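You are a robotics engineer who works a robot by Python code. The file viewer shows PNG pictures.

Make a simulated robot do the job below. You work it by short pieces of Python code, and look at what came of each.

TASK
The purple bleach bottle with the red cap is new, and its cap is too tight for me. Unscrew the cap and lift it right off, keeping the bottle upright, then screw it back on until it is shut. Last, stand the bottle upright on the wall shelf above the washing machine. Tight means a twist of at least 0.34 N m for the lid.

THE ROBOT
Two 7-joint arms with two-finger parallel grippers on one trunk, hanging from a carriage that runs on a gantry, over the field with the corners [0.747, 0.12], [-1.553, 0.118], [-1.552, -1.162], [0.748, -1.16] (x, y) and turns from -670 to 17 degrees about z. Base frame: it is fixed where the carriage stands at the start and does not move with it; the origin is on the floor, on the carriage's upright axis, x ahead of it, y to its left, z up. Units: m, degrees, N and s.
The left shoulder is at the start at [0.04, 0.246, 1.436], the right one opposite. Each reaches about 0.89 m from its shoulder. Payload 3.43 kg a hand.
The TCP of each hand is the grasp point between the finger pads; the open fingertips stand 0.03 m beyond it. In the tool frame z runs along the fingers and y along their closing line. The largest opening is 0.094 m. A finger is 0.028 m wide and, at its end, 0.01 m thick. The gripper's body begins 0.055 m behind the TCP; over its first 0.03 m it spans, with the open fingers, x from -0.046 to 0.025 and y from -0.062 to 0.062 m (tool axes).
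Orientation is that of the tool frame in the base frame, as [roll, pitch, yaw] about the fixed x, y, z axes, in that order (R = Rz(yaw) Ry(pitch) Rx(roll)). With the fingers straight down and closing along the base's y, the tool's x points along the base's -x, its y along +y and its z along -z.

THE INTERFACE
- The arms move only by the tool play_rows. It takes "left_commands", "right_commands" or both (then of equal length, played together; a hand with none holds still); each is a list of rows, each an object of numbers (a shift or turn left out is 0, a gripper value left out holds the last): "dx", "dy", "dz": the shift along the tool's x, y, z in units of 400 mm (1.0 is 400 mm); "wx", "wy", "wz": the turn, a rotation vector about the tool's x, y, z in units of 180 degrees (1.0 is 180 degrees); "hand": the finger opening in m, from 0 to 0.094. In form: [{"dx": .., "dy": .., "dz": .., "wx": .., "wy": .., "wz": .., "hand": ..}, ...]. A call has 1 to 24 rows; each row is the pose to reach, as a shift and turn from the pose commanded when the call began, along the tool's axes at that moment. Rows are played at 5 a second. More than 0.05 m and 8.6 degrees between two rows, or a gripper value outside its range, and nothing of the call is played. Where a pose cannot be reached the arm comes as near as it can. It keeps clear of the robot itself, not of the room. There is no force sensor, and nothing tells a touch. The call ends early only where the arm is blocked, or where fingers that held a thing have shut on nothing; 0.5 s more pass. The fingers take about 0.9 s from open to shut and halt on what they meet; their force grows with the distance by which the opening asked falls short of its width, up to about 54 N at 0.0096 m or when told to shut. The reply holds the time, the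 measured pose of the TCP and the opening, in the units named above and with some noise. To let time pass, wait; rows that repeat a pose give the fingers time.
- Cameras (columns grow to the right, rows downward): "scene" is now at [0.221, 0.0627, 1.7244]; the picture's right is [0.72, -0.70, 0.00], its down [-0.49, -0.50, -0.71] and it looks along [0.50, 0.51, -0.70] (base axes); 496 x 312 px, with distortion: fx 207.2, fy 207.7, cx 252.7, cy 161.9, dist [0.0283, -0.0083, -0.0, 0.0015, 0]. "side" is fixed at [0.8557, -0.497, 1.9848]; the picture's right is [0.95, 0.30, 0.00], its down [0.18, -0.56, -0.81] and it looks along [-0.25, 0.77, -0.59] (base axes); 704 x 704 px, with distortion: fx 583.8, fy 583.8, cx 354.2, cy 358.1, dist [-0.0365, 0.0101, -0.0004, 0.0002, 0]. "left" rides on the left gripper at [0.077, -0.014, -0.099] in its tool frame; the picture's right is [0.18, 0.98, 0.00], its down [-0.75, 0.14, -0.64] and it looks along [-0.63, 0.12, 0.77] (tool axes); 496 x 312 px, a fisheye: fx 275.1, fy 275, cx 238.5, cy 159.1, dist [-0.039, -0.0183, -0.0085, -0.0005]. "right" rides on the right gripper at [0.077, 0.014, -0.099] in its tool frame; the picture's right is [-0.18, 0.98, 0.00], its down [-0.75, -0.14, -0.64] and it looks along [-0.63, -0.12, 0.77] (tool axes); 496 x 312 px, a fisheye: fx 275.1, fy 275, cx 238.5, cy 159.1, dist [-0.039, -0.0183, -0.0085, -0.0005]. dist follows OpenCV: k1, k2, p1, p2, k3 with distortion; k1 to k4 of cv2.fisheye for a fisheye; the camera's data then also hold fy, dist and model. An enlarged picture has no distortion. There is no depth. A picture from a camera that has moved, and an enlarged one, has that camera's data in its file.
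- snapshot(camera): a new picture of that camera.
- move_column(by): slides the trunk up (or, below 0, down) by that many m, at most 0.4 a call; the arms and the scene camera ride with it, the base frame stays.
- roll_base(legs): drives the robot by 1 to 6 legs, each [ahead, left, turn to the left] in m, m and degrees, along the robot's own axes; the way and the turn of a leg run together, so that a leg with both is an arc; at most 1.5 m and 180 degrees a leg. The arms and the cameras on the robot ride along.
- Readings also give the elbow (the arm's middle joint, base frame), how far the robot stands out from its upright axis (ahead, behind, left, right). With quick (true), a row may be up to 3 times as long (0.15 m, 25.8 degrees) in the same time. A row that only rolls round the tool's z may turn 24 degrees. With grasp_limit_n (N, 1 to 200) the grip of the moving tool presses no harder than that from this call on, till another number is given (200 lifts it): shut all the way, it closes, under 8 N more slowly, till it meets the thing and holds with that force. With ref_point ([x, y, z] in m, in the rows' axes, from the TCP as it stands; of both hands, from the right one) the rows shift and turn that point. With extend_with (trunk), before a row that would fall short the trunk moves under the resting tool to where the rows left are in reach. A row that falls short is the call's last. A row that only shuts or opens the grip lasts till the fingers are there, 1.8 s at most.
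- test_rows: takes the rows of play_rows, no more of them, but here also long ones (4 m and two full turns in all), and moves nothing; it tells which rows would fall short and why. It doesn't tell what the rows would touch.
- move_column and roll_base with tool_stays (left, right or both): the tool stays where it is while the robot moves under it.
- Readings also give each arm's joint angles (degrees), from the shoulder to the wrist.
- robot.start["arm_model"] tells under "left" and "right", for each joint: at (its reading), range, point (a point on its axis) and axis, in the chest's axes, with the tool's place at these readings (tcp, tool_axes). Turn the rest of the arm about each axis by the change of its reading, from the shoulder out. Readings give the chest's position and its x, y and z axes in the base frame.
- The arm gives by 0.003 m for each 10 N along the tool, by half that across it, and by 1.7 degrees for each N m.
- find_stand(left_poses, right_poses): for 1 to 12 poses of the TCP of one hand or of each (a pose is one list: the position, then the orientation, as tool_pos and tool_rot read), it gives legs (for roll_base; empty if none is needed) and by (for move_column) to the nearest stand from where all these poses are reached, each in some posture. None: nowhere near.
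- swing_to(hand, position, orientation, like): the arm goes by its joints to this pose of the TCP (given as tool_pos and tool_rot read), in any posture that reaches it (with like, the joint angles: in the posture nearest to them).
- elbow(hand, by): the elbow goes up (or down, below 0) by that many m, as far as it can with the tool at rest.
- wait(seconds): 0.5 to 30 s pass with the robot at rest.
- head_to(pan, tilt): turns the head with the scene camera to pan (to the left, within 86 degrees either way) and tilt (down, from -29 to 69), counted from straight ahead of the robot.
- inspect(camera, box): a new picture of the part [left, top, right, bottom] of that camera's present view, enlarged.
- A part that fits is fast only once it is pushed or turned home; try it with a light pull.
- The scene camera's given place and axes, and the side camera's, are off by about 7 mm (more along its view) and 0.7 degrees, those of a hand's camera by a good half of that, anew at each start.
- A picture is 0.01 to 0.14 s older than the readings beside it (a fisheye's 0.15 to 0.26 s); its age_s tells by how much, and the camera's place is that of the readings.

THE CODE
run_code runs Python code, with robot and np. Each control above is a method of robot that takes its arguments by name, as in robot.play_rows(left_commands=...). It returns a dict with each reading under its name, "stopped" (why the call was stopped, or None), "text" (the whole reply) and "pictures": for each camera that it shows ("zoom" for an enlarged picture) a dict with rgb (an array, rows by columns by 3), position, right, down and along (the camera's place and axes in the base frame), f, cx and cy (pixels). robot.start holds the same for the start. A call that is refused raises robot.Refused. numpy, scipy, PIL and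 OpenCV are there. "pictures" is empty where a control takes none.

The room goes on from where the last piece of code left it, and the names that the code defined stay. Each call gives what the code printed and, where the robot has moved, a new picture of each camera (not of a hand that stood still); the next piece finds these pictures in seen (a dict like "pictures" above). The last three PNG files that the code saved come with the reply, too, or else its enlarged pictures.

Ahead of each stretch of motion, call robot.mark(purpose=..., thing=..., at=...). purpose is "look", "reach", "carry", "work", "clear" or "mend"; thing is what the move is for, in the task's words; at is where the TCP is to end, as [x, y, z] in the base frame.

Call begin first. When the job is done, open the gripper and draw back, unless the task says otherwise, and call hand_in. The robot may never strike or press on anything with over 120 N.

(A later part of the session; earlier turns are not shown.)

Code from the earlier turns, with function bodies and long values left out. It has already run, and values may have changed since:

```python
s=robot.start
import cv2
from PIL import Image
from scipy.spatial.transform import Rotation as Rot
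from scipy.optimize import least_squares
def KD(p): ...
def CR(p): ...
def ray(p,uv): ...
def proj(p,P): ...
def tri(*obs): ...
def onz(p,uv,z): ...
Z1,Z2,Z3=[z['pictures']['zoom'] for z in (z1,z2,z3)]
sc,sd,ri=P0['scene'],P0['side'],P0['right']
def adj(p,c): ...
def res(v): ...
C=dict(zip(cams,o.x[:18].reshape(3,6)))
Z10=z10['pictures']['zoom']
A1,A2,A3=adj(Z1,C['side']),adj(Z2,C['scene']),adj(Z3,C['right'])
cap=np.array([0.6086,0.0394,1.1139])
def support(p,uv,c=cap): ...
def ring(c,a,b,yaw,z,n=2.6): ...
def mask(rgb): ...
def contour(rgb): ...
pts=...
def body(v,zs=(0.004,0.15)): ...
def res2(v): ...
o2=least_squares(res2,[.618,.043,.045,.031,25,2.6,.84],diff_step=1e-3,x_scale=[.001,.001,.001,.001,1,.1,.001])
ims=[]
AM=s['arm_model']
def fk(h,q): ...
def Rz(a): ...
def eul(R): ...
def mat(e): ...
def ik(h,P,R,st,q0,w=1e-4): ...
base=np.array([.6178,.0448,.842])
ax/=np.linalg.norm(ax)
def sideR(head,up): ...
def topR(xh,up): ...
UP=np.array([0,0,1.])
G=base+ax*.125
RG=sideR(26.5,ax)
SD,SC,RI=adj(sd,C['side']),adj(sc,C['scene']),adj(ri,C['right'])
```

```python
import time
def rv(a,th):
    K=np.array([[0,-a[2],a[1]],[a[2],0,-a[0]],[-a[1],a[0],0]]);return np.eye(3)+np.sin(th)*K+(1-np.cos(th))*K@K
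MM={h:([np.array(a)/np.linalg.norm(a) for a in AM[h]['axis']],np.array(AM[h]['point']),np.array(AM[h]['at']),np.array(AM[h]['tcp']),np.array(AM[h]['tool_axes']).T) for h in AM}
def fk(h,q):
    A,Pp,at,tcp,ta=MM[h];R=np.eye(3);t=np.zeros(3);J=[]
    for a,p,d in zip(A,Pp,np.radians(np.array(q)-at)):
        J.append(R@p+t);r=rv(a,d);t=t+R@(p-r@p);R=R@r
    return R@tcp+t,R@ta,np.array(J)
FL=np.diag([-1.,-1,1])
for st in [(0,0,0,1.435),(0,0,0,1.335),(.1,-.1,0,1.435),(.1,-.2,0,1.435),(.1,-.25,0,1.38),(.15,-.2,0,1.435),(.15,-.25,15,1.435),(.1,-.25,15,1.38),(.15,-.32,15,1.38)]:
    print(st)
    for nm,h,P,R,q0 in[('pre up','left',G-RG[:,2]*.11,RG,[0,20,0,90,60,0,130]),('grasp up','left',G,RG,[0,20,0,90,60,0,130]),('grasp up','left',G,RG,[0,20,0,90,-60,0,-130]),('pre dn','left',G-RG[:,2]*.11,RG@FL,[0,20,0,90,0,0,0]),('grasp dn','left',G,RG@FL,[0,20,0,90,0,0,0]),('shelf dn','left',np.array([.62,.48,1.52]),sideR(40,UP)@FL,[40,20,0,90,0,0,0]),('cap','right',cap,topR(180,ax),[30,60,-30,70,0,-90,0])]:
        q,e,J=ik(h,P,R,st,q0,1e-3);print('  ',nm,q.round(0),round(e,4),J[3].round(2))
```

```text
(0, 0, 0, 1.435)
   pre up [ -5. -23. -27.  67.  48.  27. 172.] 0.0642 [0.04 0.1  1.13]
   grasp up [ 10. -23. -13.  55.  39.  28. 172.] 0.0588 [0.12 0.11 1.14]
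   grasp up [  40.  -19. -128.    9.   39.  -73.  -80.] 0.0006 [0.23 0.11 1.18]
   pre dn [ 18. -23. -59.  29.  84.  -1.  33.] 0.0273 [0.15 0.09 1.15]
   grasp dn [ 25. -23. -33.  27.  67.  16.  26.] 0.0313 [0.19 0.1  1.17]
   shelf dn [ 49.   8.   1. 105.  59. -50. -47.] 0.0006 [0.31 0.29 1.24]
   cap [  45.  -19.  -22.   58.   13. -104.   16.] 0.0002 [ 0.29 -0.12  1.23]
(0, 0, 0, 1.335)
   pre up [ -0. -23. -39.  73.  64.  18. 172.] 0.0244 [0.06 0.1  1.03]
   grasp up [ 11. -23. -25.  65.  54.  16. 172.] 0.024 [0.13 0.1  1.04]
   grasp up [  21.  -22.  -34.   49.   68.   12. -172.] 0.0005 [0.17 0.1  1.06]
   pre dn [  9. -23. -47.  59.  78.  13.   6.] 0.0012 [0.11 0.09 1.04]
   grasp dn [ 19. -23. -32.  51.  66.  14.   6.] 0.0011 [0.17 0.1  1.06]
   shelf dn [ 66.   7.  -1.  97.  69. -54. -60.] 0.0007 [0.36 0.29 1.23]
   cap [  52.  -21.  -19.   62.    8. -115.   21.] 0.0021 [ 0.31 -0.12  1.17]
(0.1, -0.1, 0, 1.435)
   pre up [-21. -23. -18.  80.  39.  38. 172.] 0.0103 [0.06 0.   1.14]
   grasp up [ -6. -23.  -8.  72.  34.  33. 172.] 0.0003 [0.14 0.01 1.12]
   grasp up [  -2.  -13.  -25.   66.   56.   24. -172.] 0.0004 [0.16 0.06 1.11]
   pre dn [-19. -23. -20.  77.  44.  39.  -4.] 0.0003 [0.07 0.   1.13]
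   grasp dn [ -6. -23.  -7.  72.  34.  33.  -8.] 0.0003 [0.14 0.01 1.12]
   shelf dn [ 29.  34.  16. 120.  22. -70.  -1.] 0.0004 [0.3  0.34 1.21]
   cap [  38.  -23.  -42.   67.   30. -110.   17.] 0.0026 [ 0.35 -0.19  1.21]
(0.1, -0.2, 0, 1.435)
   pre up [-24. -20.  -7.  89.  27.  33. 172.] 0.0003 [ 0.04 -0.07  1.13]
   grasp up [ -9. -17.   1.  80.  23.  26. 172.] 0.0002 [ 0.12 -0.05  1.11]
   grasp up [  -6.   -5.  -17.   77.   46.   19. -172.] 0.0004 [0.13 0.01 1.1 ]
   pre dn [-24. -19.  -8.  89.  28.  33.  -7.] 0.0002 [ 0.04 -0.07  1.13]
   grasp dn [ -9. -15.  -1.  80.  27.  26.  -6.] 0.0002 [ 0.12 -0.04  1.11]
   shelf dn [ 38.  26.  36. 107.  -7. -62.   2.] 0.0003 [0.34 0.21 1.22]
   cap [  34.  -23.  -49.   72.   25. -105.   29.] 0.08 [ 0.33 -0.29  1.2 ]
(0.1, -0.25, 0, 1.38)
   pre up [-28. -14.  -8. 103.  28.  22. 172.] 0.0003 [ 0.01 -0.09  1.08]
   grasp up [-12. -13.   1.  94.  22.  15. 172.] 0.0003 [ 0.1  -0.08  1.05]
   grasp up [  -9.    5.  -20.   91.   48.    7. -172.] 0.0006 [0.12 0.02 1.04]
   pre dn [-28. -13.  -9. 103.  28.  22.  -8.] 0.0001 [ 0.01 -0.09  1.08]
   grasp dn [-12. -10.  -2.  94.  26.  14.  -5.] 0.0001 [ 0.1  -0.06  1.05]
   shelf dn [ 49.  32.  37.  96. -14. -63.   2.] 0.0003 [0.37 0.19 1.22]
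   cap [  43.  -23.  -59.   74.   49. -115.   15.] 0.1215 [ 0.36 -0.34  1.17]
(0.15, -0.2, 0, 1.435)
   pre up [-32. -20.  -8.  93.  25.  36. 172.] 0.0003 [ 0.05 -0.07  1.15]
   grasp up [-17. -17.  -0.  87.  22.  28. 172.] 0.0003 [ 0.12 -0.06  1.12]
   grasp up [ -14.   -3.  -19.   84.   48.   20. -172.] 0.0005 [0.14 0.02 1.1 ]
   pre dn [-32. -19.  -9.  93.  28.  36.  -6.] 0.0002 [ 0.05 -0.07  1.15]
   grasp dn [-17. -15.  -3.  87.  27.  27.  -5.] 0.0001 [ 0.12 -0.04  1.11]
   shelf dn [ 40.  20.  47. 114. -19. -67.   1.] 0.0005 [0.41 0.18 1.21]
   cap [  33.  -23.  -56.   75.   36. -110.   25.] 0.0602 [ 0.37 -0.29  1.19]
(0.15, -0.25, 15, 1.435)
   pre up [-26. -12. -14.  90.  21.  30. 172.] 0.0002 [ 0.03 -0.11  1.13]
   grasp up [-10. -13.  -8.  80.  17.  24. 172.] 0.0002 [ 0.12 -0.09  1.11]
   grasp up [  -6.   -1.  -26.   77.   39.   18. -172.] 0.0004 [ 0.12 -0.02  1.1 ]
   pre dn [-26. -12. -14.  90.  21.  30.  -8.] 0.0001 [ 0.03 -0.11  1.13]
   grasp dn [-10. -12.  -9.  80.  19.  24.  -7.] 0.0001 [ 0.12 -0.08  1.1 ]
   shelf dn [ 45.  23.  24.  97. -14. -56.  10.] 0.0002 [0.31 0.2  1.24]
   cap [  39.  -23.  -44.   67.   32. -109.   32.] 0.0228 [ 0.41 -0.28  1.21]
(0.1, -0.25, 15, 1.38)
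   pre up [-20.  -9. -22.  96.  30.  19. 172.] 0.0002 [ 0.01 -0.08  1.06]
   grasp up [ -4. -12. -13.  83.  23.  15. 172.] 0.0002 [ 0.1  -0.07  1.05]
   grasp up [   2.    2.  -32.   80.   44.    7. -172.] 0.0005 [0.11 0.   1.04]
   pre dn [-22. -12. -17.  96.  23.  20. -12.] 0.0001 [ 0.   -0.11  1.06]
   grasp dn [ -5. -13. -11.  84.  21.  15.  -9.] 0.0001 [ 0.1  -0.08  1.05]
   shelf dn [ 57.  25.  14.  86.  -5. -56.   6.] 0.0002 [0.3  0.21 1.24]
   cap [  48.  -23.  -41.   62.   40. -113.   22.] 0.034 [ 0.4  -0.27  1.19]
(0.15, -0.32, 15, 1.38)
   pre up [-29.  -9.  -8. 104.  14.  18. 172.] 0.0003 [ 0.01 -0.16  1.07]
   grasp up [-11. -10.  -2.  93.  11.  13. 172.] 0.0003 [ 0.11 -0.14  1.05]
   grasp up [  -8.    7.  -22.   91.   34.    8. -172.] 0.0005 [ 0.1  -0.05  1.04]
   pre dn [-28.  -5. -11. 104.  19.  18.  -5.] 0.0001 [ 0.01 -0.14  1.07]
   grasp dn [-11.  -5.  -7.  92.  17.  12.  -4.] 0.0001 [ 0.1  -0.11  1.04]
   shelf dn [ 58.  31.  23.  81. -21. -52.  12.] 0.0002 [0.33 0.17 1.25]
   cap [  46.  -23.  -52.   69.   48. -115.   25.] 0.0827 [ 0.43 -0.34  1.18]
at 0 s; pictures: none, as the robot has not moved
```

```python
def ikn(h,P,R,st,q0,it=60):
    c=np.array([st[0],st[1],st[3]]);B=Rz(st[2]);p=B.T@(P-c);r=B.T@R;q=np.array(q0,float)
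    A,Pp,at,tcp,ta=MM[h]
    for _ in range(it):
        Rr=np.eye(3);t=np.zeros(3);J=[];W=[]
        for a,pp,d in zip(A,Pp,np.radians(q-at)):
            J.append(Rr@pp+t);W.append(Rr@a);x=rv(a,d);t=t+Rr@(pp-x@pp);Rr=Rr@x
        T=Rr@tcp+t;J=np.array(J);W=np.array(W)
        e=np.r_[p-T,.3*Rot.from_matrix(r@(Rr@ta).T).as_rotvec()]
        if np.linalg.norm(e)<1e-5:break
        Jm=np.vstack([np.cross(W,T-J).T,.3*W.T]);d=Jm.T@np.linalg.solve(Jm@Jm.T+1e-5*np.eye(6),e)
        q+=np.degrees(d)*min(1,.4/abs(d).max())
    q=(q+180)%360-180
    return q,np.linalg.norm(e),J@B.T+c
def margin(h,q,n=7):
    rg=np.array(AM[h]['range']);return np.minimum(q-rg[:,0],rg[:,1]-q)[:n].min()
rng=np.random.default_rng(0)
def best(h,P,R,st,n=7,N=60):
    rg=np.array(AM[h]['range']);out=[]
    for _ in range(N):
        q,e,J=ikn(h,P,R,st,rng.uniform(rg[:,0],rg[:,1])*.7,30)
        if e<1e-4:out.append((margin(h,q,n),q,J[3]))
    out.sort(key=lambda a:-a[0]);return out
for st in [(0,0,0,1.435),(.1,-.1,0,1.435),(.1,-.2,0,1.435),(.15,-.2,0,1.435),(.15,-.25,15,1.435),(.12,-.25,15,1.38),(.15,-.32,15,1.38)]:
    print(st)
    for nm,h,P,R,n in[('pre up','left',G-RG[:,2]*.11,RG,7),('grasp up','left',G,RG,7),('pre dn','left',G-RG[:,2]*.11,RG@FL,7),('grasp dn','left',G,RG@FL,7),('shelf dn','left',np.array([.62,.48,1.52]),sideR(50,UP)@FL,7),('shelf up','left',np.array([.62,.48,1.52]),sideR(50,UP),7),('cap','right',cap,topR(180,ax),6)]:
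        o_=best(h,P,R,st,n)
        if o_:print('  ',nm,round(o_[0][0]),o_[0][1].round(0),o_[0][2].round(2))
```

```text
(0, 0, 0, 1.435)
   pre up 10 [  53.  -13. -135.   50.    2. -105.  -44.] [0.29 0.15 1.22]
   grasp up 11 [  53.  -12. -134.   34.    4.  -88.  -46.] [0.29 0.15 1.22]
   pre dn 10 [  53.  -13. -132.   50.   -5. -105.  142.] [0.29 0.15 1.22]
   grasp dn 11 [  53.  -12. -134.   34.    8.  -88.  131.] [0.29 0.15 1.22]
   shelf dn 24 [ 80.  64. -65. 105.  -2. -91.  75.] [0.22 0.54 1.42]
   shelf up 24 [  80.   64.  -64.  105.   -6.  -91. -102.] [0.22 0.54 1.42]
   cap 5 [ 69. -17. -18.  20. -79. -78. 101.] [ 0.35 -0.14  1.35]
(0.1, -0.1, 0, 1.435)
   pre up 8 [  -8.  -10.  -44.   67.   76.   20. -164.] [0.12 0.06 1.11]
   grasp up 12 [   5.   -6.  -42.   61.   71.   11. -160.] [0.19 0.09 1.1 ]
   pre dn 7 [ -7. -10. -45.  67.  77.  20.  17.] [0.12 0.07 1.11]
   grasp dn 15 [  3.  -8. -37.  62.  67.  15.  17.] [0.18 0.08 1.1 ]
   shelf dn 27 [ 30.  69. -14. 117.  42. -81.  24.] [0.23 0.46 1.34]
   shelf up 28 [ 36.  75.  -5. 116. -49. -81. -75.] [0.22 0.47 1.38]
   cap 1 [ 86. -19. -95.  45. -83.  -1. 154.] [ 0.45 -0.21  1.41]
(0.1, -0.2, 0, 1.435)
   pre up 9 [  -9.    5.  -45.   79.   75.   11. -161.] [0.11 0.06 1.1 ]
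   grasp up 15 [   3.    9.  -43.   71.   69.    3. -156.] [0.18 0.08 1.1 ]
   pre dn 21 [-16.  -2. -32.  83.  61.  21.  12.] [0.07 0.02 1.1 ]
   grasp dn 23 [ -4.   0. -26.  75.  55.  14.  14.] [0.15 0.03 1.1 ]
   shelf dn 38 [ 47.  17.  29. 106.  34. -55. -39.] [0.39 0.16 1.23]
   shelf up 38 [ 23.  99. -11. 106. -31. -60. -66.] [0.15 0.38 1.49]
   cap -14 [ 54. -37. -23.  33. -29. -93.  72.] [ 0.37 -0.23  1.3 ]
(0.15, -0.2, 0, 1.435)
   pre up 9 [ -18.    4.  -42.   85.   73.   18. -163.] [0.11 0.05 1.11]
   grasp up 14 [  -5.   10.  -42.   79.   70.    6. -158.] [0.19 0.09 1.1 ]
   pre dn 21 [-24.  -2. -31.  88.  60.  26.  11.] [0.08 0.02 1.12]
   grasp dn 25 [-10.   4. -30.  82.  59.  14.  15.] [0.16 0.05 1.1 ]
   shelf dn 30 [ 47. 107. -35. 114. -34. -58. 121.] [0.15 0.38 1.51]
   shelf up 30 [ 50.  10.  37. 114.  34. -59. 127.] [0.46 0.12 1.24]
   cap -12 [  38.  -35.  -41.   56.   10. -103.   42.] [ 0.37 -0.24  1.24]
(0.15, -0.25, 15, 1.435)
   pre up 12 [  -8.   12.  -54.   82.   69.   10. -160.] [0.09 0.03 1.1 ]
   grasp up 18 [   8.   12.  -57.   71.   66.    0. -152.] [0.17 0.06 1.1 ]
   pre dn 22 [-21.  -1. -30.  88.  43.  24.   5.] [ 0.04 -0.05  1.11]
   grasp dn 27 [  1.   8. -44.  73.  57.   8.  21.] [0.15 0.03 1.1 ]
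   shelf dn 47 [102.  77. -87.  97. -20. -55.  98.] [0.14 0.34 1.46]
   shelf up 47 [107.  76. -94.  97. -20. -54. -80.] [0.14 0.34 1.47]
   cap -4 [  40.  -27.  -37.   60.   20. -106.   41.] [ 0.41 -0.26  1.23]
(0.12, -0.25, 15, 1.38)
   pre up 6 [   3.   17.  -67.   90.   78.   -4. -164.] [0.1  0.08 1.05]
   grasp up 16 [  13.   16.  -61.   79.   67.   -9. -156.] [0.16 0.09 1.06]
   pre dn 26 [-17.   3. -36.  96.  48.  14.   2.] [ 0.02 -0.02  1.05]
   grasp dn 31 [  2.   8. -41.  83.  52.   3.  13.] [0.12 0.03 1.04]
   shelf dn 56 [ 97.  69. -72.  88. -26. -54.  93.] [0.16 0.33 1.41]
   shelf up 56 [100.  69. -77.  88. -27. -54. -85.] [0.16 0.33 1.41]
   cap -6 [  48.  -29.  -33.   56.   22. -109.   36.] [ 0.4  -0.25  1.21]
(0.15, -0.32, 15, 1.38)
   pre up 10 [  -8.   25.  -53.   98.   67.    1. -162.] [0.07 0.04 1.06]
   grasp up 17 [   5.   24.  -51.   87.   60.   -6. -155.] [0.14 0.05 1.06]
   pre dn 36 [-20.  13. -32. 101.  47.  11.   9.] [ 0.02 -0.04  1.06]
   grasp dn 38 [ -3.  15. -34.  89.  46.   3.  16.] [ 0.11 -0.    1.05]
   shelf dn 63 [ 73.  68. -40.  81. -20. -47.  74.] [0.18 0.26 1.36]
   shelf up 63 [  78.   70.  -47.   81.  -21.  -46. -103.] [0.18 0.26 1.37]
   cap -15 [ 66. -38. -14.  24. -36. -94.  91.] [ 0.44 -0.28  1.3 ]
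at 0 s; pictures: none, as the robot has not moved
```

```python
from scipy.optimize import minimize
def opt(tasks,st0,bnds=((-.1,.5),(-.5,.1),(-60,16),(1.2,1.465))):
    n=len(tasks)
    def eq(v):
        st=v[:4]*[.01,.01,1,.01];c=np.array([st[0],st[1],st[3]]);B=Rz(st[2]);r=[]
        for i,(h,P,R,q0,k) in enumerate(tasks):
            a,b,_=fk(h,v[5+7*i:12+7*i]);r+=list((B@a+c-P)*100)+list(np.degrees(Rot.from_matrix(B@b@R.T).as_rotvec()))
        return np.array(r)
    def ine(v):
        r=[]
        for i,(h,P,R,q0,k) in enumerate(tasks):
            rg=np.array(AM[h]['range']);q=v[5+7*i:12+7*i];r+=list((q-rg[:,0]-v[4])[:k])+list((rg[:,1]-q-v[4])[:k])
        return np.array(r)
    v0=np.r_[np.array(st0)*[100,100,1,100],0,np.concatenate([t[3] for t in tasks])]
    b=[tuple(np.array(x)*k) for x,k in zip(bnds,[100,100,1,100])]+[(None,None)]*(1+7*n)
    o=minimize(lambda v:-v[4],v0,method='SLSQP',bounds=b,constraints=[{'type':'eq','fun':eq},{'type':'ineq','fun':ine}],options={'maxiter':150})
    st=o.x[:4]*[.01,.01,1,.01];print('stand',st,'margin',round(o.x[4],1),o.success)
    for i,t in enumerate(tasks):
        q=o.x[5+7*i:12+7*i];print('    ',t[0],q.round(0),(fk(t[0],q)[2][3]@Rz(st[2]).T+[st[0],st[1],st[3]]).round(2))
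    return st,o.x[5:].reshape(-1,7)
def pitch(R,a): # fingers tipped down by a
    k=np.cross(UP,R[:,2]);k/=np.linalg.norm(k);return rv(k,np.radians(a))@R
for pt in(0,20):
  for nm,Rr,j7 in(('dn',RG@FL,15),('up',RG,-160)):
    R=pitch(Rr,pt);print('A',pt,nm)
    opt([('left',G-R[:,2]*.1,R,[-15,0,-35,80,60,20,j7],7),('left',G,R,[0,0,-35,70,60,10,j7],7),('right',cap,topR(180,ax),[35,-10,-40,70,20,-105,30],6)],(.15,-.12,15,1.435))
    print('B',pt,nm)
    opt([('right',G-R[:,2]*.1,R,[-15,0,-35,80,60,20,j7],7),('right',G,R,[0,0,-35,70,60,10,j7],7),('left',cap,topR(180,ax),[35,-10,-40,70,20,-105,30],6)],(.15,.0,0,1.435))
for x in(.7,.9):
  print('B shelf');opt([('right',np.array([x,.48,1.52]),sideR(70,UP),[70,0,-70,60,0,0,-100],6)],(.3,0,15,1.4))
o_,d_=ray(SD,(30,440));print(o_+d_*(0.13-o_[0])/d_[0])
```

```text
A 0 dn
stand [ 0.0844 -0.1532 16.      1.465 ] margin 7.7 True
     left [ -3. -14. -39.  57.  57.  28.  14.] [ 0.09 -0.    1.14]
     left [ 18. -15. -49.  30.  65.  16.  35.] [0.2  0.02 1.17]
     right [  36.  -15.  -33.   69.   25. -107.   27.] [ 0.37 -0.22  1.22]
B 0 dn
stand [-0.0254  0.0829 -9.3656  1.465 ] margin 11.9 True
     right [ 16.  10. -52.  58.  16.  27.  26.] [ 0.08 -0.22  1.14]
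     right [ 33. -11. -37.  18.   2.  41.  13.] [ 0.19 -0.12  1.2 ]
     left [  44.  -11.  -20.   59.   18. -103.   13.] [0.29 0.2  1.25]
A 0 up
stand [ 0.0844 -0.1532 16.      1.465 ] margin 7.7 True
     left [  -2.  -13.  -42.   55.   60.   26. -163.] [0.1  0.   1.14]
     left [  18.  -15.  -49.   30.   65.   16. -145.] [0.2  0.02 1.17]
     right [  36.  -15.  -33.   69.   25. -107.   27.] [ 0.37 -0.22  1.22]
B 0 up
stand [-0.0251  0.0838 -9.4158  1.465 ] margin 11.8 True
     right [  16.   10.  -53.   58.   17.   26. -153.] [ 0.08 -0.22  1.15]
     right [  34.  -11.  -42.   17.    8.   41. -160.] [ 0.19 -0.11  1.2 ]
     left [  44.  -11.  -20.   59.   19. -103.   13.] [0.29 0.2  1.25]
A 20 dn
stand [-0.0016 -0.0865 16.      1.465 ] margin 11.2 True
     left [ 32. -10. -95.  48.  71. -51.  41.] [0.16 0.12 1.19]
     left [  51.  -12. -120.   35.   17.  -64.  109.] [0.23 0.14 1.25]
     right [  42.  -12.  -21.   62.   23. -104.   17.] [ 0.32 -0.17  1.24]
B 20 dn
stand [ -0.0574   0.0789 -12.5375   1.465 ] margin 14.1 True
     right [ 19.   9. -45.  71.  -3.  -7.  20.] [ 0.05 -0.23  1.15]
     right [ 43.  -9. -74.  24.  11.  10.  49.] [ 0.17 -0.14  1.23]
     left [  47.   -9.  -12.   55.    5. -101.   22.] [0.28 0.2  1.26]
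A 20 up
stand [-0.0016 -0.0865 16.      1.465 ] margin 11.2 True
     left [  26.  -12.  -83.   49.   71.  -39. -147.] [0.14 0.11 1.17]
     left [  51.  -12. -120.   35.   17.  -64.  -71.] [0.23 0.14 1.25]
     right [  42.  -12.  -21.   62.   23. -104.   17.] [ 0.32 -0.17  1.24]
B 20 up
stand [ -0.0574   0.0792 -12.5649   1.465 ] margin 14.1 True
     right [  45.   18.  -95.   70.   23.  -12. -120.] [ 0.14 -0.3   1.23]
     right [  43.   -9.  -74.   24.   11.   10. -131.] [ 0.17 -0.14  1.23]
     left [  47.   -9.  -12.   55.    5. -101.   23.] [0.28 0.2  1.26]
B shelf
stand [ 0.1966  0.1    16.      1.465 ] margin 33.1 True
     right [ 98.  10. -90.  89.  -5. -24. -82.] [ 0.63 -0.06  1.51]
B shelf
stand [ 0.3966  0.1    16.      1.465 ] margin 33.1 True
     right [ 98.  10. -90.  89.  -5. -24. -82.] [ 0.83 -0.06  1.51]
[ 0.13   -0.0059  1.3214]
at 0 s; pictures: none, as the robot has not moved
```

```python
def pose(P,R):return [float(a) for a in P]+eul(R)
for nm,R in(('up',RG),('dn',RG@FL),('up15',pitch(RG,15))):
    hold=[pose(G-R[:,2]*.1,R),pose(G,R)];capp=[pose(cap+ax*.04,topR(180,ax)),pose(cap,topR(90,ax)),pose(cap,topR(270,ax))]
    for l,r in((hold,capp),(capp,hold)):
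        print(nm,'A' if l is hold else 'B',robot.find_stand(left_poses=l,right_poses=r))
for seed in([60,30,-80,70,-70,-20,100],[60,30,-80,70,70,-20,0],[30,20,-50,90,-50,-90,60]):
    print(seed);R=RG
    opt([('left',G-R[:,2]*.1,R,[-15,0,-35,80,60,20,-160],7),('left',G,R,[0,0,-35,70,60,10,-160],7),('right',cap+ax*.04,topR(180,ax),seed,6)],(.15,-.12,15,1.435))
    opt([('right',G-R[:,2]*.1,R,[-15,0,-35,80,60,20,-160],7),('right',G,R,[0,0,-35,70,60,10,-160],7),('left',cap+ax*.04,topR(180,ax),seed,6)],(.15,-.02,0,1.435),((-.1,.5),(-.5,.0),(-60,16),(1.2,1.465)))
```

```text
up A {'stopped': None, 'text': 'legs: [[0.15, -0.075, 0.0]]\nby: -0.2', 'legs': [[0.15, -0.075, 0.0]], 'by': -0.2, 'pictures': {}}
up B {'stopped': None, 'text': 'legs: [[0.075, 0.0, 0.0]]\nby: -0.1', 'legs': [[0.075, 0.0, 0.0]], 'by': -0.1, 'pictures': {}}
dn A {'stopped': None, 'text': 'legs: [[0.15, -0.075, 0.0]]\nby: -0.2', 'legs': [[0.15, -0.075, 0.0]], 'by': -0.2, 'pictures': {}}
dn B {'stopped': None, 'text': 'legs: [[0.075, 0.0, 0.0]]\nby: -0.1', 'legs': [[0.075, 0.0, 0.0]], 'by': -0.1, 'pictures': {}}
up15 A {'stopped': None, 'text': 'legs: [[0.075, -0.075, 0.0], [0.0, 0.0, 15.0]]\nby: -0.1', 'legs': [[0.075, -0.075, 0.0], [0.0, 0.0, 15.0]], 'by': -0.1, 'pictures': {}}
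up15 B {'stopped': None, 'text': 'legs: [[0.075, 0.0, 0.0]]\nby: -0.1', 'legs': [[0.075, 0.0, 0.0]], 'by': -0.1, 'pictures': {}}
[60, 30, -80, 70, -70, -20, 100]
stand [ 0.1069 -0.1677 16.      1.465 ] margin 15.3 True
     left [  -1.   -6.  -53.   58.   69.   17. -157.] [0.11 0.02 1.13]
     left [  16.   -8.  -58.   40.   69.    7. -144.] [0.2  0.04 1.15]
     right [  98.   -8. -115.   64.  -69.   17.  179.] [ 0.51 -0.23  1.5 ]
stand [ 0.1267 -0.      4.2089  1.465 ] margin 24.7 True
     right [   6.   21.  -80.   78.   59.   11. -147.] [ 0.23 -0.33  1.14]
     right [  14.   12.  -75.   65.   52.   10. -144.] [ 0.28 -0.28  1.14]
     left [ 107.    3. -122.   91.  -59.   15.  173.] [0.48 0.26 1.55]
[60, 30, -80, 70, 70, -20, 0]
stand [ 0.064  -0.1669 16.      1.465 ] margin 5.6 True
     left [   6.  -11.  -52.   48.   68.   16. -153.] [0.11 0.01 1.14]
     left [  19.  -17.  -34.   30.   56.   26. -154.] [0.19 0.   1.17]
     right [  43.  -17.  -31.   65.   26. -109.   26.] [ 0.36 -0.22  1.25]
stand [-0.0883 -0.     -4.8846  1.3621] margin 14.7 True
     right [  20.    7.  -51.   69.   17.    9. -157.] [ 0.06 -0.28  1.05]
     right [  41.   -8.  -66.   31.   26.   16. -136.] [ 0.16 -0.19  1.12]
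     left [  79.   -8.    6.   17.  -64. -100.   75.] [0.3  0.17 1.33]
[30, 20, -50, 90, -50, -90, 60]
stand [ 0.064  -0.1669 16.      1.465 ] margin 5.6 True
     left [  13.   -8.  -70.   41.   78.   -0. -142.] [0.14 0.03 1.15]
     left [  19.  -17.  -34.   30.   56.   26. -154.] [0.19 0.   1.17]
     right [  43.  -17.  -31.   65.   26. -109.   25.] [ 0.36 -0.22  1.25]
stand [-0.0883  0.     -4.8846  1.3621] margin 14.7 True
     right [  21.    7.  -51.   69.   17.    9. -156.] [ 0.07 -0.28  1.05]
     right [  41.   -8.  -66.   31.   26.   16. -136.] [ 0.16 -0.19  1.12]
     left [  79.   -8.    6.   17.  -64. -100.   75.] [0.3  0.17 1.33]
at 0 s; pictures: scene, side
```

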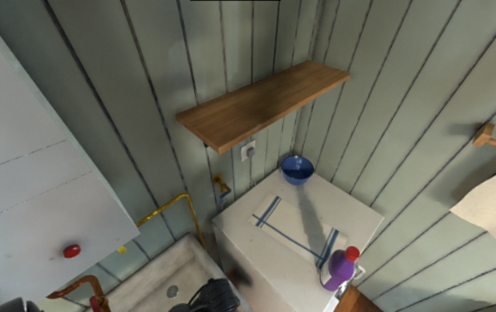

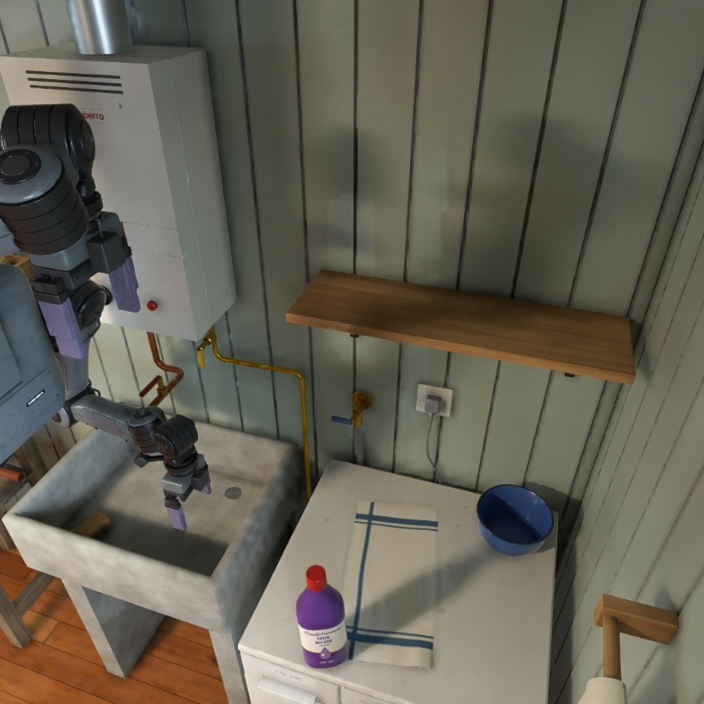

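```python
seed=[100,0,-115,70,-60,17,170]
for zb in((1.435,1.436),(1.15,1.465)):
  for R in (RG,pitch(RG,10)):
    opt([('left',G-R[:,2]*.1,R,[-15,0,-35,80,60,20,-160],7),('left',G,R,[0,0,-35,70,60,10,-160],7),('right',cap+ax*.06,topR(180,ax),seed,6),('right',cap,topR(180,ax),seed,6)],(.15,-.12,15,zb[0]+.0005 if zb[0]>1.4 else 1.35),((-.1,.5),(-.5,.1),(-60,15),zb))
ST=(.13,-.18,15,1.435)
for nm,h,P,R,n in[('pre up','left',G-RG[:,2]*.11,RG,7),('grasp up','left',G,RG,7),('shelf up','left',np.array([.6,.48,1.52]),sideR(45,UP),7),('mid','left',np.array([.6,.2,1.57]),sideR(35,UP),7),('cap','right',cap,topR(180,ax),6)]:
    o_=best(h,P,R,ST,n,100)
    for a in o_[:12:3]:print('  ',nm,round(a[0]),a[1].round(0),a[2].round(2))
```

```text
stand [ 0.0652 -0.1518 15.      1.436 ] margin 13.5 True
     left [   5.   -8.  -56.   58.   70.   11. -158.] [0.1  0.04 1.11]
     left [  22.   -9.  -65.   36.   70.   -3. -142.] [0.19 0.05 1.14]
     right [ 103.   -8. -117.   58.  -70.   25.  173.] [ 0.46 -0.22  1.5 ]
     right [  95.   -9. -115.   52.  -70.   18.  169.] [ 0.46 -0.21  1.45]
stand [ 0.0108 -0.1209 15.      1.436 ] margin 12.9 True
     left [  15.  -10.  -65.   56.   71.  -11. -159.] [0.1  0.07 1.12]
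     left [  47.   -7. -120.   37.   49.  -63.  -97.] [0.23 0.12 1.2 ]
     right [ 102.   -8. -122.   47.  -70.   30.  164.] [ 0.41 -0.19  1.49]
     right [  94.  -10. -120.   40.  -70.   24.  159.] [ 0.41 -0.18  1.44]
stand [ 0.1082 -0.159  15.      1.465 ] margin 14.8 True
     left [  -1.   -7.  -52.   58.   69.   18. -157.] [0.11 0.03 1.13]
     left [  15.   -8.  -57.   41.   69.    8. -145.] [0.2  0.04 1.15]
     right [ 101.   -7. -115.   67.  -69.   18.  180.] [ 0.51 -0.23  1.52]
     right [  92.   -8. -113.   60.  -69.   11.  176.] [ 0.51 -0.23  1.46]
stand [ 0.0387 -0.132  15.      1.465 ] margin 14.1 True
     left [  10.   -9.  -62.   56.   70.   -6. -158.] [0.11 0.06 1.14]
     left [  48.   -5. -129.   40.   47.  -69.  -87.] [0.25 0.12 1.22]
     right [ 100.   -7. -120.   54.  -68.   25.  169.] [ 0.44 -0.21  1.51]
     right [  90.   -9. -115.   45.  -70.   16.  162.] [ 0.44 -0.2   1.45]
   pre up 7 [  -2.    3.  -63.   72.   77.    8. -159.] [0.11 0.06 1.09]
   pre up 6 [  -9.   -1.  -51.   76.   65.   18. -166.] [0.08 0.03 1.1 ]
   pre up 5 [ -10.   -1.  -50.   76.   65.   18. -167.] [0.08 0.03 1.1 ]
   pre up 2 [ -12.   -3.  -45.   77.   59.   22. -170.] [0.07 0.02 1.1 ]
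   grasp up 15 [   7.    0.  -53.   64.   65.    7. -157.] [0.17 0.06 1.1 ]
   grasp up 13 [  12.    3.  -63.   61.   71.   -1. -152.] [0.19 0.08 1.11]
   grasp up 11 [   5.   -1.  -48.   65.   61.   11. -161.] [0.16 0.05 1.1 ]
   grasp up 10 [   4.   -2.  -45.   66.   59.   12. -162.] [0.16 0.05 1.1 ]
   shelf up 37 [ 117.   77. -102.  107.  -28.  -57.  -71.] [0.12 0.41 1.48]
   shelf up 37 [ 97.  77. -80. 107. -27. -59. -78.] [0.12 0.41 1.45]
   shelf up 37 [ 85.  77. -66. 107. -26. -59. -82.] [0.12 0.41 1.44]
   shelf up 37 [ 68.  74. -46. 107. -24. -60. -89.] [0.13 0.41 1.41]
   mid 17 [  61.   35.  -29.  127.  -20.  -98. -119.] [0.31 0.31 1.32]
   mid 17 [  62.   36.  -30.  127.  -18.  -98. -119.] [0.31 0.32 1.32]
   mid 17 [  62.   37.  -32.  127.  -14.  -98. -121.] [0.31 0.32 1.33]
   mid 16 [  66.   41.  -39.  128.   -1.  -98. -127.] [0.3  0.34 1.35]
   cap 3 [  34.  -19.  -32.   75.    7. -112.   46.] [ 0.39 -0.23  1.19]
   cap 3 [  34.  -19.  -35.   75.   14. -112.   41.] [ 0.39 -0.24  1.19]
   cap 3 [  36.  -18.  -37.   74.   22. -112.   35.] [ 0.4  -0.24  1.19]
   cap 2 [  33.  -21.  -28.   76.   -5. -112.   54.] [ 0.38 -0.23  1.19]
at 0 s; pictures: none, as the robot has not moved
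```

```python
robot.mark(purpose='reach',thing='purple bleach bottle',at=G.tolist())
r=robot.roll_base(legs=[[0.078,-0.177,15]]);print(r['text'])
```

```text
t: 1.7
left_tool_pos: [0.2969, 0.0882, 1.0012]
left_tool_rot: [-180.0, 0.0, -164.7]
left_finger_gap: 0.094
left_joint angles: [-27.7, 6.1, -11.8, 134.0, -0.9, -105.7, 14.2]
left_elbow: [-0.0599, 0.0747, 1.1215]
right_tool_pos: [0.4875, -0.104, 1.6421]
right_tool_rot: [-179.9, 0.1, -164.8]
right_finger_gap: 0.094
right_joint angles: [155.4, 9.2, -132.0, 71.3, 72.8, 115.2, -65.3]
right_elbow: [0.3673, -0.3813, 1.7351]
trunk travel left (down, up): [-0.749, 0.032]
robot x, y, heading: [0.1055, -0.1672, 15.2]
stands out: [0.475, 0.161, 0.336, 0.36]
chest position: [0.1019, -0.1648, 1.4353]
chest axes: [[0.9646, 0.2638, 0.0001], [-0.2638, 0.9646, 0.0], [0.0, 0.0, 1.0]]
head pan, tilt: [45.8, 44.7]
at 2 s; pictures: scene, right, left, side
```

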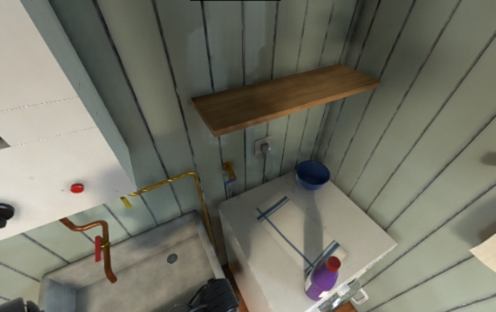

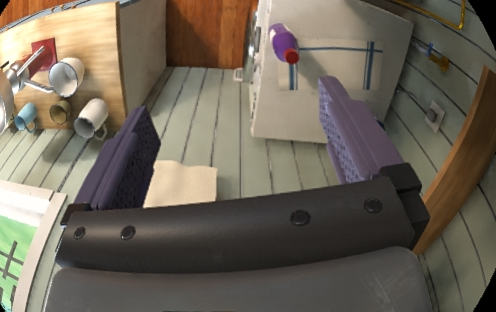

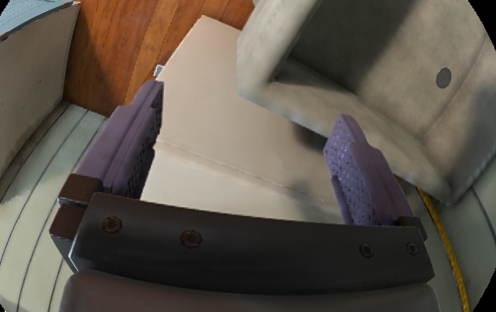

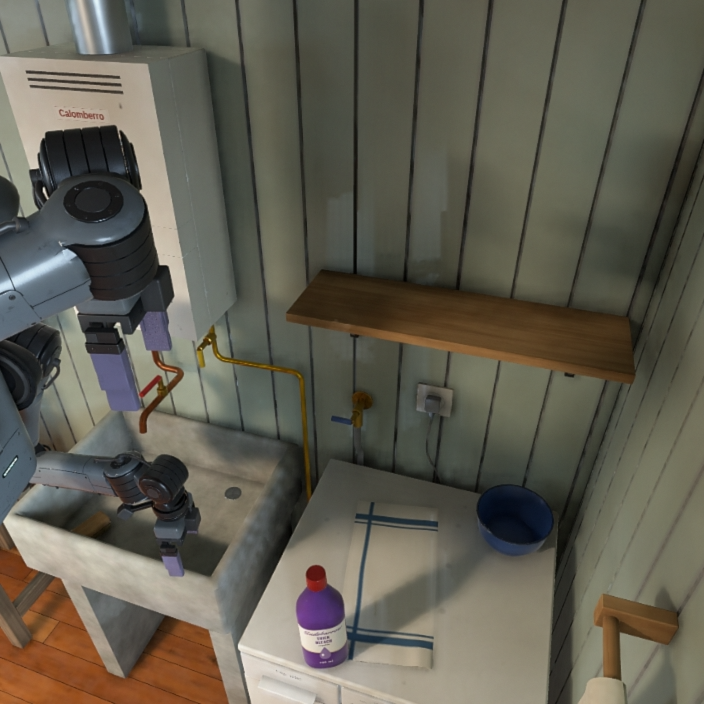

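```python
def stand(r):
    c=r['chest position'];a=r['chest axes'][0];return (c[0],c[1],np.degrees(np.arctan2(a[1],a[0])),c[2])
ST=stand(r);P1=dict(seen)
pre=G-RG[:,2]*.125+[0,0,.01]
qL,e,J=ikn('left',pre,RG,ST,[-2,-3,-58,70,72,13,-160]);print(qL,e,J[3])
q0=np.array(r['left_joint angles']);B=Rz(ST[2]);c=np.array([ST[0],ST[1],ST[3]])
for t in np.linspace(0,1,11):
    p,R,J=fk('left',q0+(qL-q0)*t);p=B@p+c;R=B@R
    tips=[p+R@[0,y,.03] for y in(-.057,.057)]
    print(round(t,1),p.round(3),[round(np.linalg.norm((a-G)[:2]),3) for a in tips],(p+R@[.09,0,-.1]).round(2))
za=robot.inspect(camera='scene',box=[285,250,365,305])['pictures']['zoom']
zb=robot.inspect(camera='right',box=[255,12,315,72])['pictures']['zoom']
for i,(p,cn) in enumerate(((za,'scene'),(zb,'right'))):
    cc=np.r_[Rz(15.3)@C[cn][:3],Rz(15.3)@C[cn][3:]];p=adj(p,cc);im=p['rgb'].copy()
    for rr in body(o2.x,(0.004,.17)): cv2.polylines(im,[proj(p,rr).astype(np.int32)],True,(0,255,0),1)
    for z in(0,): cv2.polylines(im,[proj(p,ring(cap,.0175,.0175,0,cap[2]+z,2)).astype(np.int32)],True,(0,255,255),1)
    Image.fromarray(im).save(f'f{i}.png')
```

```text
[  -3.1191   -1.7906  -58.887    71.3217   72.677    11.6777 -163.4099] 6.813766503192401e-07 [0.0832 0.0466 1.0971]
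0.0 [0.298 0.089 1.   ] [np.float64(0.3), np.float64(0.346)] [0.21 0.07 1.1 ]
0.1 [0.343 0.063 0.973] [np.float64(0.268), np.float64(0.278)] [0.24 0.07 1.06]
0.2 [0.382 0.041 0.951] [np.float64(0.243), np.float64(0.217)] [0.27 0.07 1.02]
0.3 [0.417 0.023 0.932] [np.float64(0.22), np.float64(0.164)] [0.3  0.07 0.99]
0.4 [0.446 0.012 0.918] [np.float64(0.198), np.float64(0.121)] [0.34 0.07 0.97]
0.5 [0.469 0.004 0.908] [np.float64(0.175), np.float64(0.09)] [0.37 0.07 0.96]
0.6 [0.486 0.001 0.905] [np.float64(0.152), np.float64(0.073)] [0.39 0.07 0.97]
0.7 [0.497 0.    0.909] [np.float64(0.131), np.float64(0.071)] [0.41 0.05 0.99]
0.8 [ 0.504 -0.001  0.923] [np.float64(0.116), np.float64(0.08)] [0.42 0.03 1.02]
0.9 [ 0.506 -0.004  0.944] [np.float64(0.11), np.float64(0.095)] [ 0.42 -0.01  1.04]
1.0 [ 0.502 -0.013  0.972] [np.float64(0.111), np.float64(0.111)] [ 0.41 -0.06  1.06]
at 2 s; pictures: f0.png, f1.png
```

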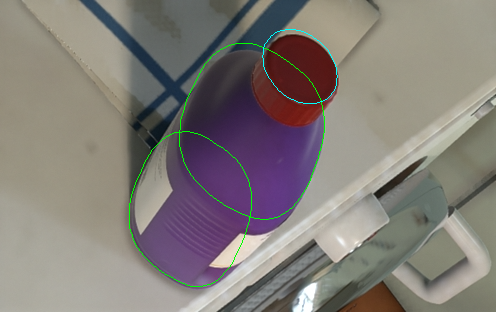

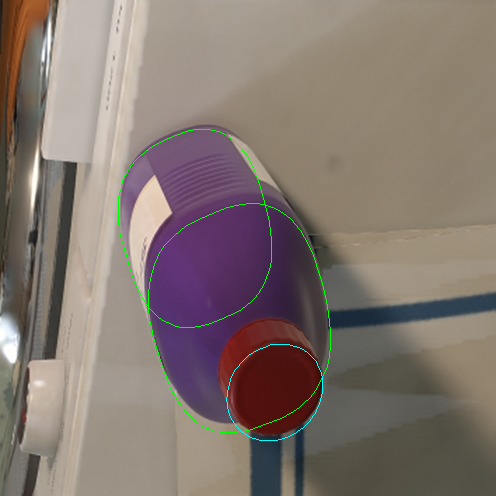

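```python
from scipy.spatial.transform import Slerp
def meas(r,h):return np.array(r[h+'_tool_pos']),mat(r[h+'_tool_rot'])
CMD={h:meas(r,h) for h in('left','right')}
def rows(h,poses,hand=None):
    p0,R0=CMD[h];out=[]
    for i,(p,R) in enumerate(poses):
        d=R0.T@(p-p0)/.4;w=Rot.from_matrix(R0.T@R).as_rotvec()/np.pi
        row=dict(zip(('dx','dy','dz','wx','wy','wz'),map(float,np.r_[d,w])))
        if hand is not None:row['hand']=float(hand[i] if np.ndim(hand) else hand)
        out.append(row)
    return out
def steps(h,poses):
    l=[CMD[h]]+list(poses)
    return max(np.linalg.norm(a[0]-b[0]) for a,b in zip(l,l[1:])),max(np.degrees(Rot.from_matrix(a[1].T@b[1]).magnitude()) for a,b in zip(l,l[1:]))
def line(a,b,n,ease=True):
    sl=Slerp([0,1],Rot.from_matrix([a[1],b[1]]));ts=np.arange(1,n+1)/n
    if ease: ts=.5*ts+.5*(3*ts**2-2*ts**3)
    return [(a[0]+(b[0]-a[0])*t,sl(min(t,1)).as_matrix()) for t in ts]
def report(r,hs=('left','right')):
    print('t',r['t'],'stopped',r['stopped'])
    for h in hs:
        p,R=meas(r,h);print(h,p,'err mm',((p-CMD[h][0])*1000).round(1),'rot err(tool)',np.degrees(Rot.from_matrix(CMD[h][1].T@R).as_rotvec()).round(2),'gap',r[h+'_finger_gap'],r[h+'_joint angles'])
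def play(left=None,right=None,lh=None,rh=None,**k):
    a={}
    if left:a['left_commands']=rows('left',left,lh)
    if right:a['right_commands']=rows('right',right,rh)
    r=robot.play_rows(**a,**k)
    if left:CMD['left']=left[-1]
    if right:CMD['right']=right[-1]
    report(r)
    if r['stopped']:print(r['text'])
    return r
pathL=[]
for t in np.arange(1,25)/24:
    p,R,J=fk('left',q0+(qL-q0)*t);u=1-(1-t)**1.5
    pathL.append((CMD['left'][0]+(pre-CMD['left'][0])*u,Rot.from_matrix(B@R).as_matrix()))
pathL[-1]=(pre,RG)
print(steps('left',pathL));print(robot.test_rows(left_commands=rows('left',pathL))['text'])
pathS=[(a[0],b[1]) for a,b in zip(pathL,line(CMD['left'],(pre,RG),24,False))]
print(steps('left',pathS),pathS[11][1],pathL[11][1]);print(robot.test_rows(left_commands=rows('left',pathS))['text'])
for xh in(180,200,210,220):
    qR,e,J=ikn('right',cap+ax*.1,topR(xh,ax),ST,[103,-8,-117,62,-70,22,150]);print(xh,qR,e,J[3])
qR,e,J=ikn('right',cap+ax*.1,topR(215,ax),ST,[103,-8,-117,62,-70,22,150])
q0r=np.array(r['right_joint angles'])
for t in np.linspace(0,1,11):
    p,R,J=fk('right',q0r+(qR-q0r)*t);print((B@p+c).round(3))
```

```text
(np.float64(0.014258190692954328), np.float64(11.188817032642643))
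left hand would fall short: row 21, 22, 23, 24 (row 21: the arm would meet the robot's body; short by 0.006 m and 11.0 degrees; another posture of the arm reaches the last pose; with extend_with the robot looks for a place from which the rows are in reach)
(np.float64(0.014258190692954328), np.float64(7.181396064023237)) [[-0.6989  0.6928  0.1773]
 [ 0.4744  0.2636  0.8399]
 [ 0.5352  0.6712 -0.5129]] [[-0.4707  0.6396  0.6078]
 [ 0.8469  0.5206  0.1081]
 [-0.2473  0.5656 -0.7867]]
left hand would fall short: row 4, 5, 6, 7, 8, 9, 10, 11, 12, 13, 14, 15, 16, 17, 18, 19, 20, 21, 22, 23, 24 (row 4: joint 6 at its end (1 is at the shoulder); short by 0.012 m and 6.0 degrees; another posture of the arm reaches the last pose; with extend_with the robot looks for a place from which the rows are in reach)
180 [ 105.1139   -6.6541 -107.4336   63.8892  -77.9819   20.0183  176.0868] 1.8327641544607604e-08 [ 0.4997 -0.2398  1.5131]
200 [ 107.3076   -7.0764 -111.1462   65.3194  -74.5558   23.3378  158.1758] 3.4343227903308924e-08 [ 0.4963 -0.2389  1.5235]
210 [ 108.4283   -7.3352 -113.0186   66.0499  -72.7134   24.9635  149.3223] 5.5552194308515336e-08 [ 0.4943 -0.2382  1.5288]
220 [ 109.5432   -7.6217 -114.8673   66.7762  -70.8134   26.533   140.5194] 8.250666999495488e-08 [ 0.4922 -0.2375  1.534 ]
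[ 0.489 -0.104  1.641]
[ 0.477 -0.06   1.616]
[ 0.475 -0.013  1.592]
[0.483 0.035 1.565]
[0.502 0.077 1.529]
[0.526 0.109 1.484]
[0.553 0.128 1.431]
[0.577 0.129 1.371]
[0.595 0.113 1.311]
[0.604 0.081 1.257]
[0.605 0.037 1.214]
at 2 s; pictures: scene, side
```

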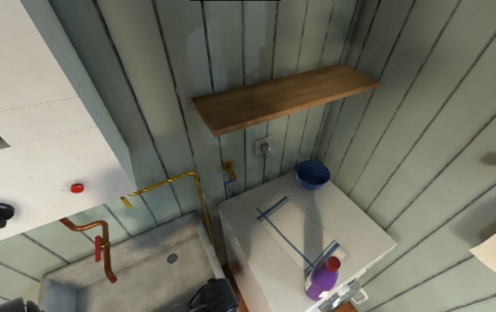

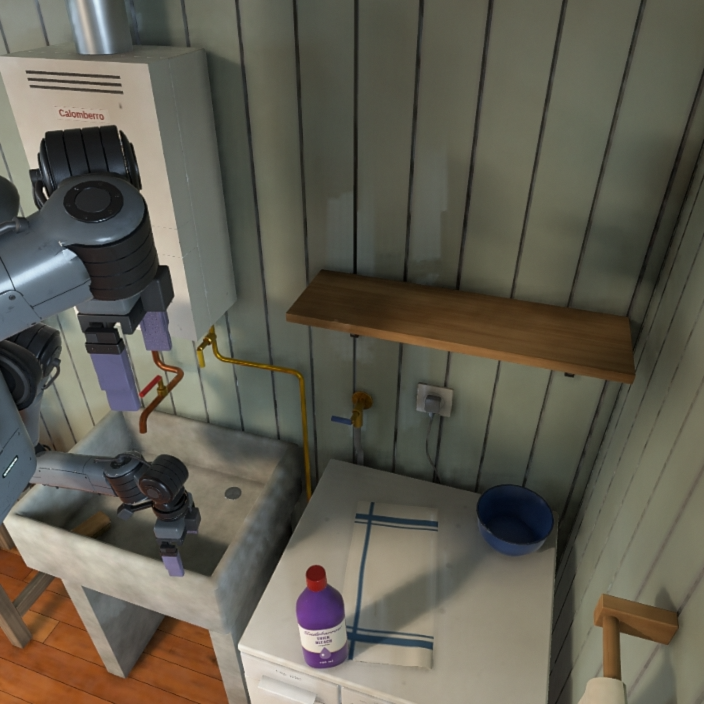

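```python
def mkpath(pre,R,seed,n):
    qL,e,J=ikn('left',pre,R,ST,seed);out=[]
    for t in np.arange(1,n+1)/n:
        p,Rr,J=fk('left',q0+(qL-q0)*t);u=1-(1-t)**1.5
        out.append((CMD['left'][0]+(pre-CMD['left'][0])*u,Rot.from_matrix(B@Rr).as_matrix()))
    out[-1]=(pre,R);return out,qL
for pt in(0,10,20,30):
  for nm,Rr,j7 in(('up',RG,-160),('dn',RG@FL,18)):
    R=pitch(Rr,pt);pp,q=mkpath(G-R[:,2]*.115,R,[0,-3,-58,70,66,13-pt,j7],12)
    pp+=line(pp[-1],(G,R),4)
    print(pt,nm,q.round(0),robot.test_rows(left_commands=rows('left',pp))['text'])
```

```text
0 up [  -3.   -3.  -56.   68.   71.   13. -162.] left hand would fall short: row 11, 12, 13, 14, 15, 16 (row 11: the arm would meet the robot's body; short by 0.009 m and 20.0 degrees; another posture of the arm reaches the last pose; with extend_with the robot looks for a place from which the rows are in reach)
0 dn [ -3.  -3. -56.  68.  70.  14.  18.] every row is in reach
10 up [  -3.    2.  -60.   83.   70.   -3. -171.] left hand would fall short: row 11, 12 (row 11: the arm would meet the robot's body; short by 0.003 m and 5.0 degrees; another posture of the arm reaches the last pose; with extend_with the robot looks for a place from which the rows are in reach)
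10 dn [ -3.   1. -59.  83.  70.  -3.   9.] every row is in reach
20 up [  -1.    3.  -60.   93.   71.  -18. -179.] every row is in reach
20 dn [ -2.   3. -60.  93.  71. -18.   1.] every row is in reach
30 up [  1.   3. -59. 100.  74. -32. 172.] left hand would fall short: row 12, 13 (row 12: joint 5, 7 at its end (1 is at the shoulder); short by 0.004 m and 237.0 degrees; another posture of the arm reaches the last pose; with extend_with the robot looks for a place from which the rows are in reach)
30 dn [  1.   3. -59. 100.  74. -32.  -8.] every row is in reach
at 2 s; pictures: scene, side
```

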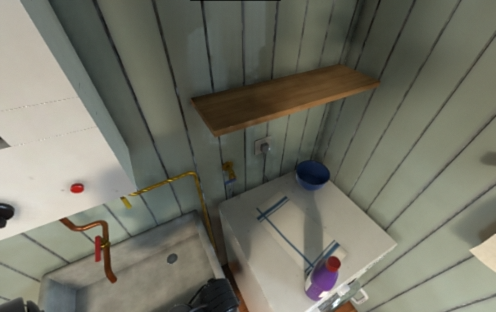

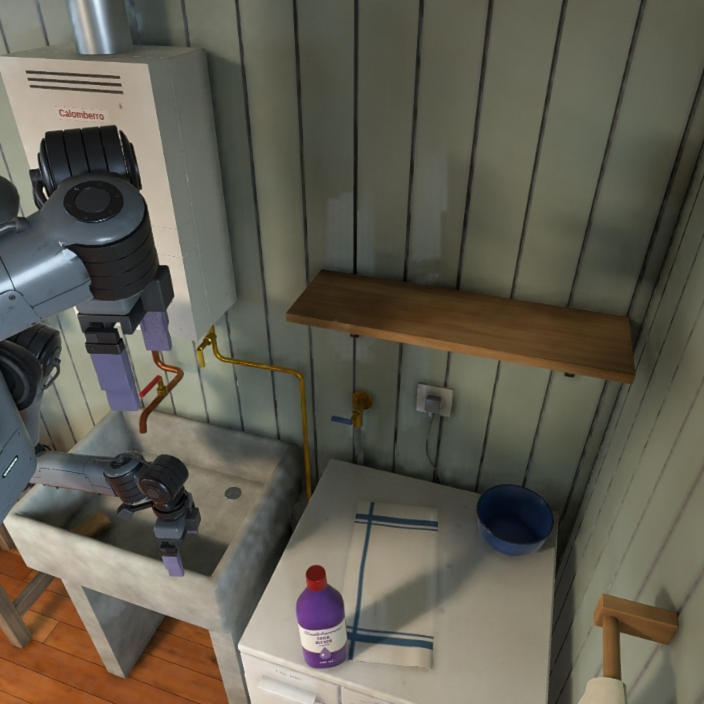

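```python
p=adj(Z10,C['side'])
for uv in((27,245),(68,281),(65,195)):
    o_,d_=ray(p,uv);print(o_+d_*(0.172-o_[1])/d_[1]-np.array(s['left_tool_pos']))
H=.133;G=base+ax*H;RL=pitch(RG@FL,6);pre=G-RL[:,2]*.12
pp,q=mkpath(pre,RL,[0,-3,-58,70,66,8,15],8)
pp+=line(pp[-1],(G,RL),2)
def RS(hd):return pitch(sideR(hd,UP)@FL,6)
for hd,x in((30,.66),(40,.62),(50,.62)):
    t_=pp+[(G+[.01,.01,.1],RS(26)),(G+[.03,.06,.25],RS(24)),(G+[.05,.14,.42],RS(24)),(np.array([x+.01,.27,1.55]),RS((24+hd)/2)),(np.array([x,.37,1.57]),RS(hd-3)),(np.array([x,.475,1.56]),RS(hd)),(np.array([x,.475,1.528]),RS(hd)),(np.array([x,.475,1.528])-RS(hd)[:,2]*.12,RS(hd))]
    print(hd,robot.test_rows(left_commands=rows('left',t_))['text'])
pathL,q=mkpath(pre,RL,[0,-3,-58,70,66,8,15],14)
pathS=[(a[0],b[1]) for a,b in zip(pathL,line(CMD['left'],(pre,RL),14))]
print(steps('left',pathS),robot.test_rows(left_commands=rows('left',pathS))['text'])
print([round((p+R@[.11,0,-.11])[2],3) for p,R in pathS])
```

```text
[-0.1033 -0.02    0.106 ]
[-0.0897 -0.02    0.0921]
[-0.0797 -0.02    0.1383]
30 every row is in reach
40 every row is in reach
50 every row is in reach
(np.float64(0.024450301630698997), np.float64(7.719039710805485)) every row is in reach
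[np.float64(1.102), np.float64(1.09), np.float64(1.075), np.float64(1.058), np.float64(1.038), np.float64(1.017), np.float64(0.994), np.float64(0.972), np.float64(0.951), np.float64(0.931), np.float64(0.914), np.float64(0.9), np.float64(0.888), np.float64(0.88)]
at 2 s; pictures: scene, side
```

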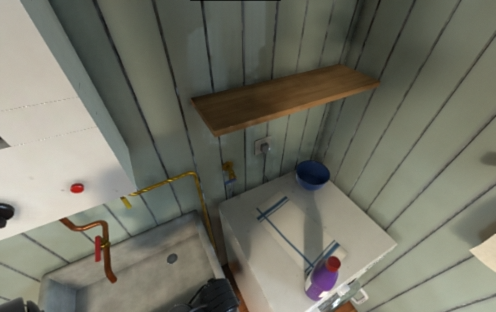

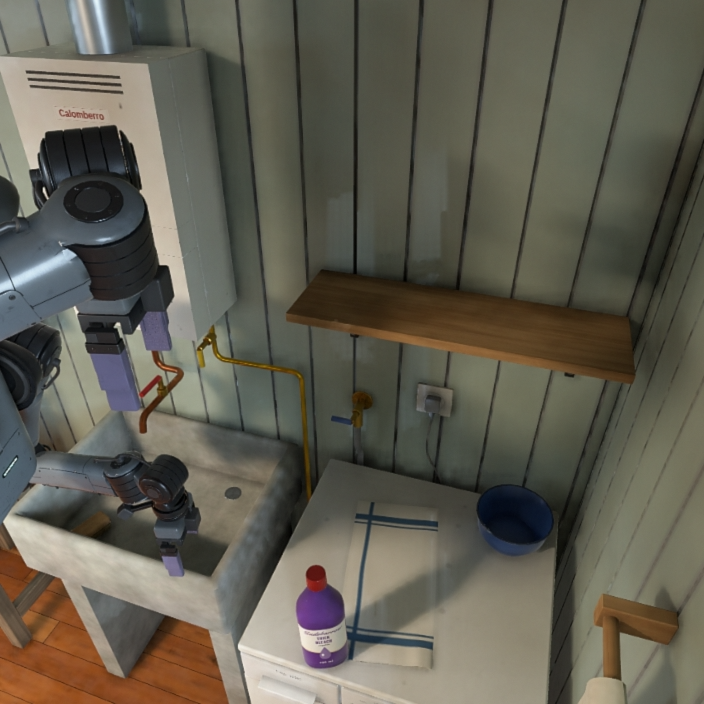

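```python
robot.mark(purpose='reach',thing='purple bleach bottle',at=G.tolist())
r=play(left=pathS,lh=.094);print(r['left_elbow'],r['chest position'])
def overlay(p,name,k=2,extra=()):
    im=cv2.resize(p['rgb'],None,fx=k,fy=k,interpolation=cv2.INTER_CUBIC)
    for rr in extra: cv2.polylines(im,[((proj(p,rr)+.5)*k-.5).round().astype(np.int32)],False,(0,255,0),1)
    Image.fromarray(im).save(name)
pl=robot.snapshot(camera='left')['pictures']['left']
overlay(pl,'a.png',2,body(o2.x,(.05,.12,.15))+[ring(cap,.0175,.0175,0,cap[2],2),np.linspace(base,cap,10)])
```

```text
t 5.0 stopped None
left [ 0.5075 -0.0104  0.9808] err mm [ 1.4  0.9 -2. ] rot err(tool) [-0.1   0.04 -0.19] gap 0.094 [64.3, -0.2, -139.6, 88.6, -12.9, -113.2, 155.5]
right [ 0.4878 -0.1044  1.642 ] err mm [ 0.3 -0.4 -0.1] rot err(tool) [0. 0. 0.] gap 0.094 [155.4, 9.1, -132.1, 71.3, 72.9, 115.1, -65.2]
[0.3657, 0.139, 1.2674] [0.1022, -0.1653, 1.4357]
at 5 s; pictures: scene, left, side, a.png
```

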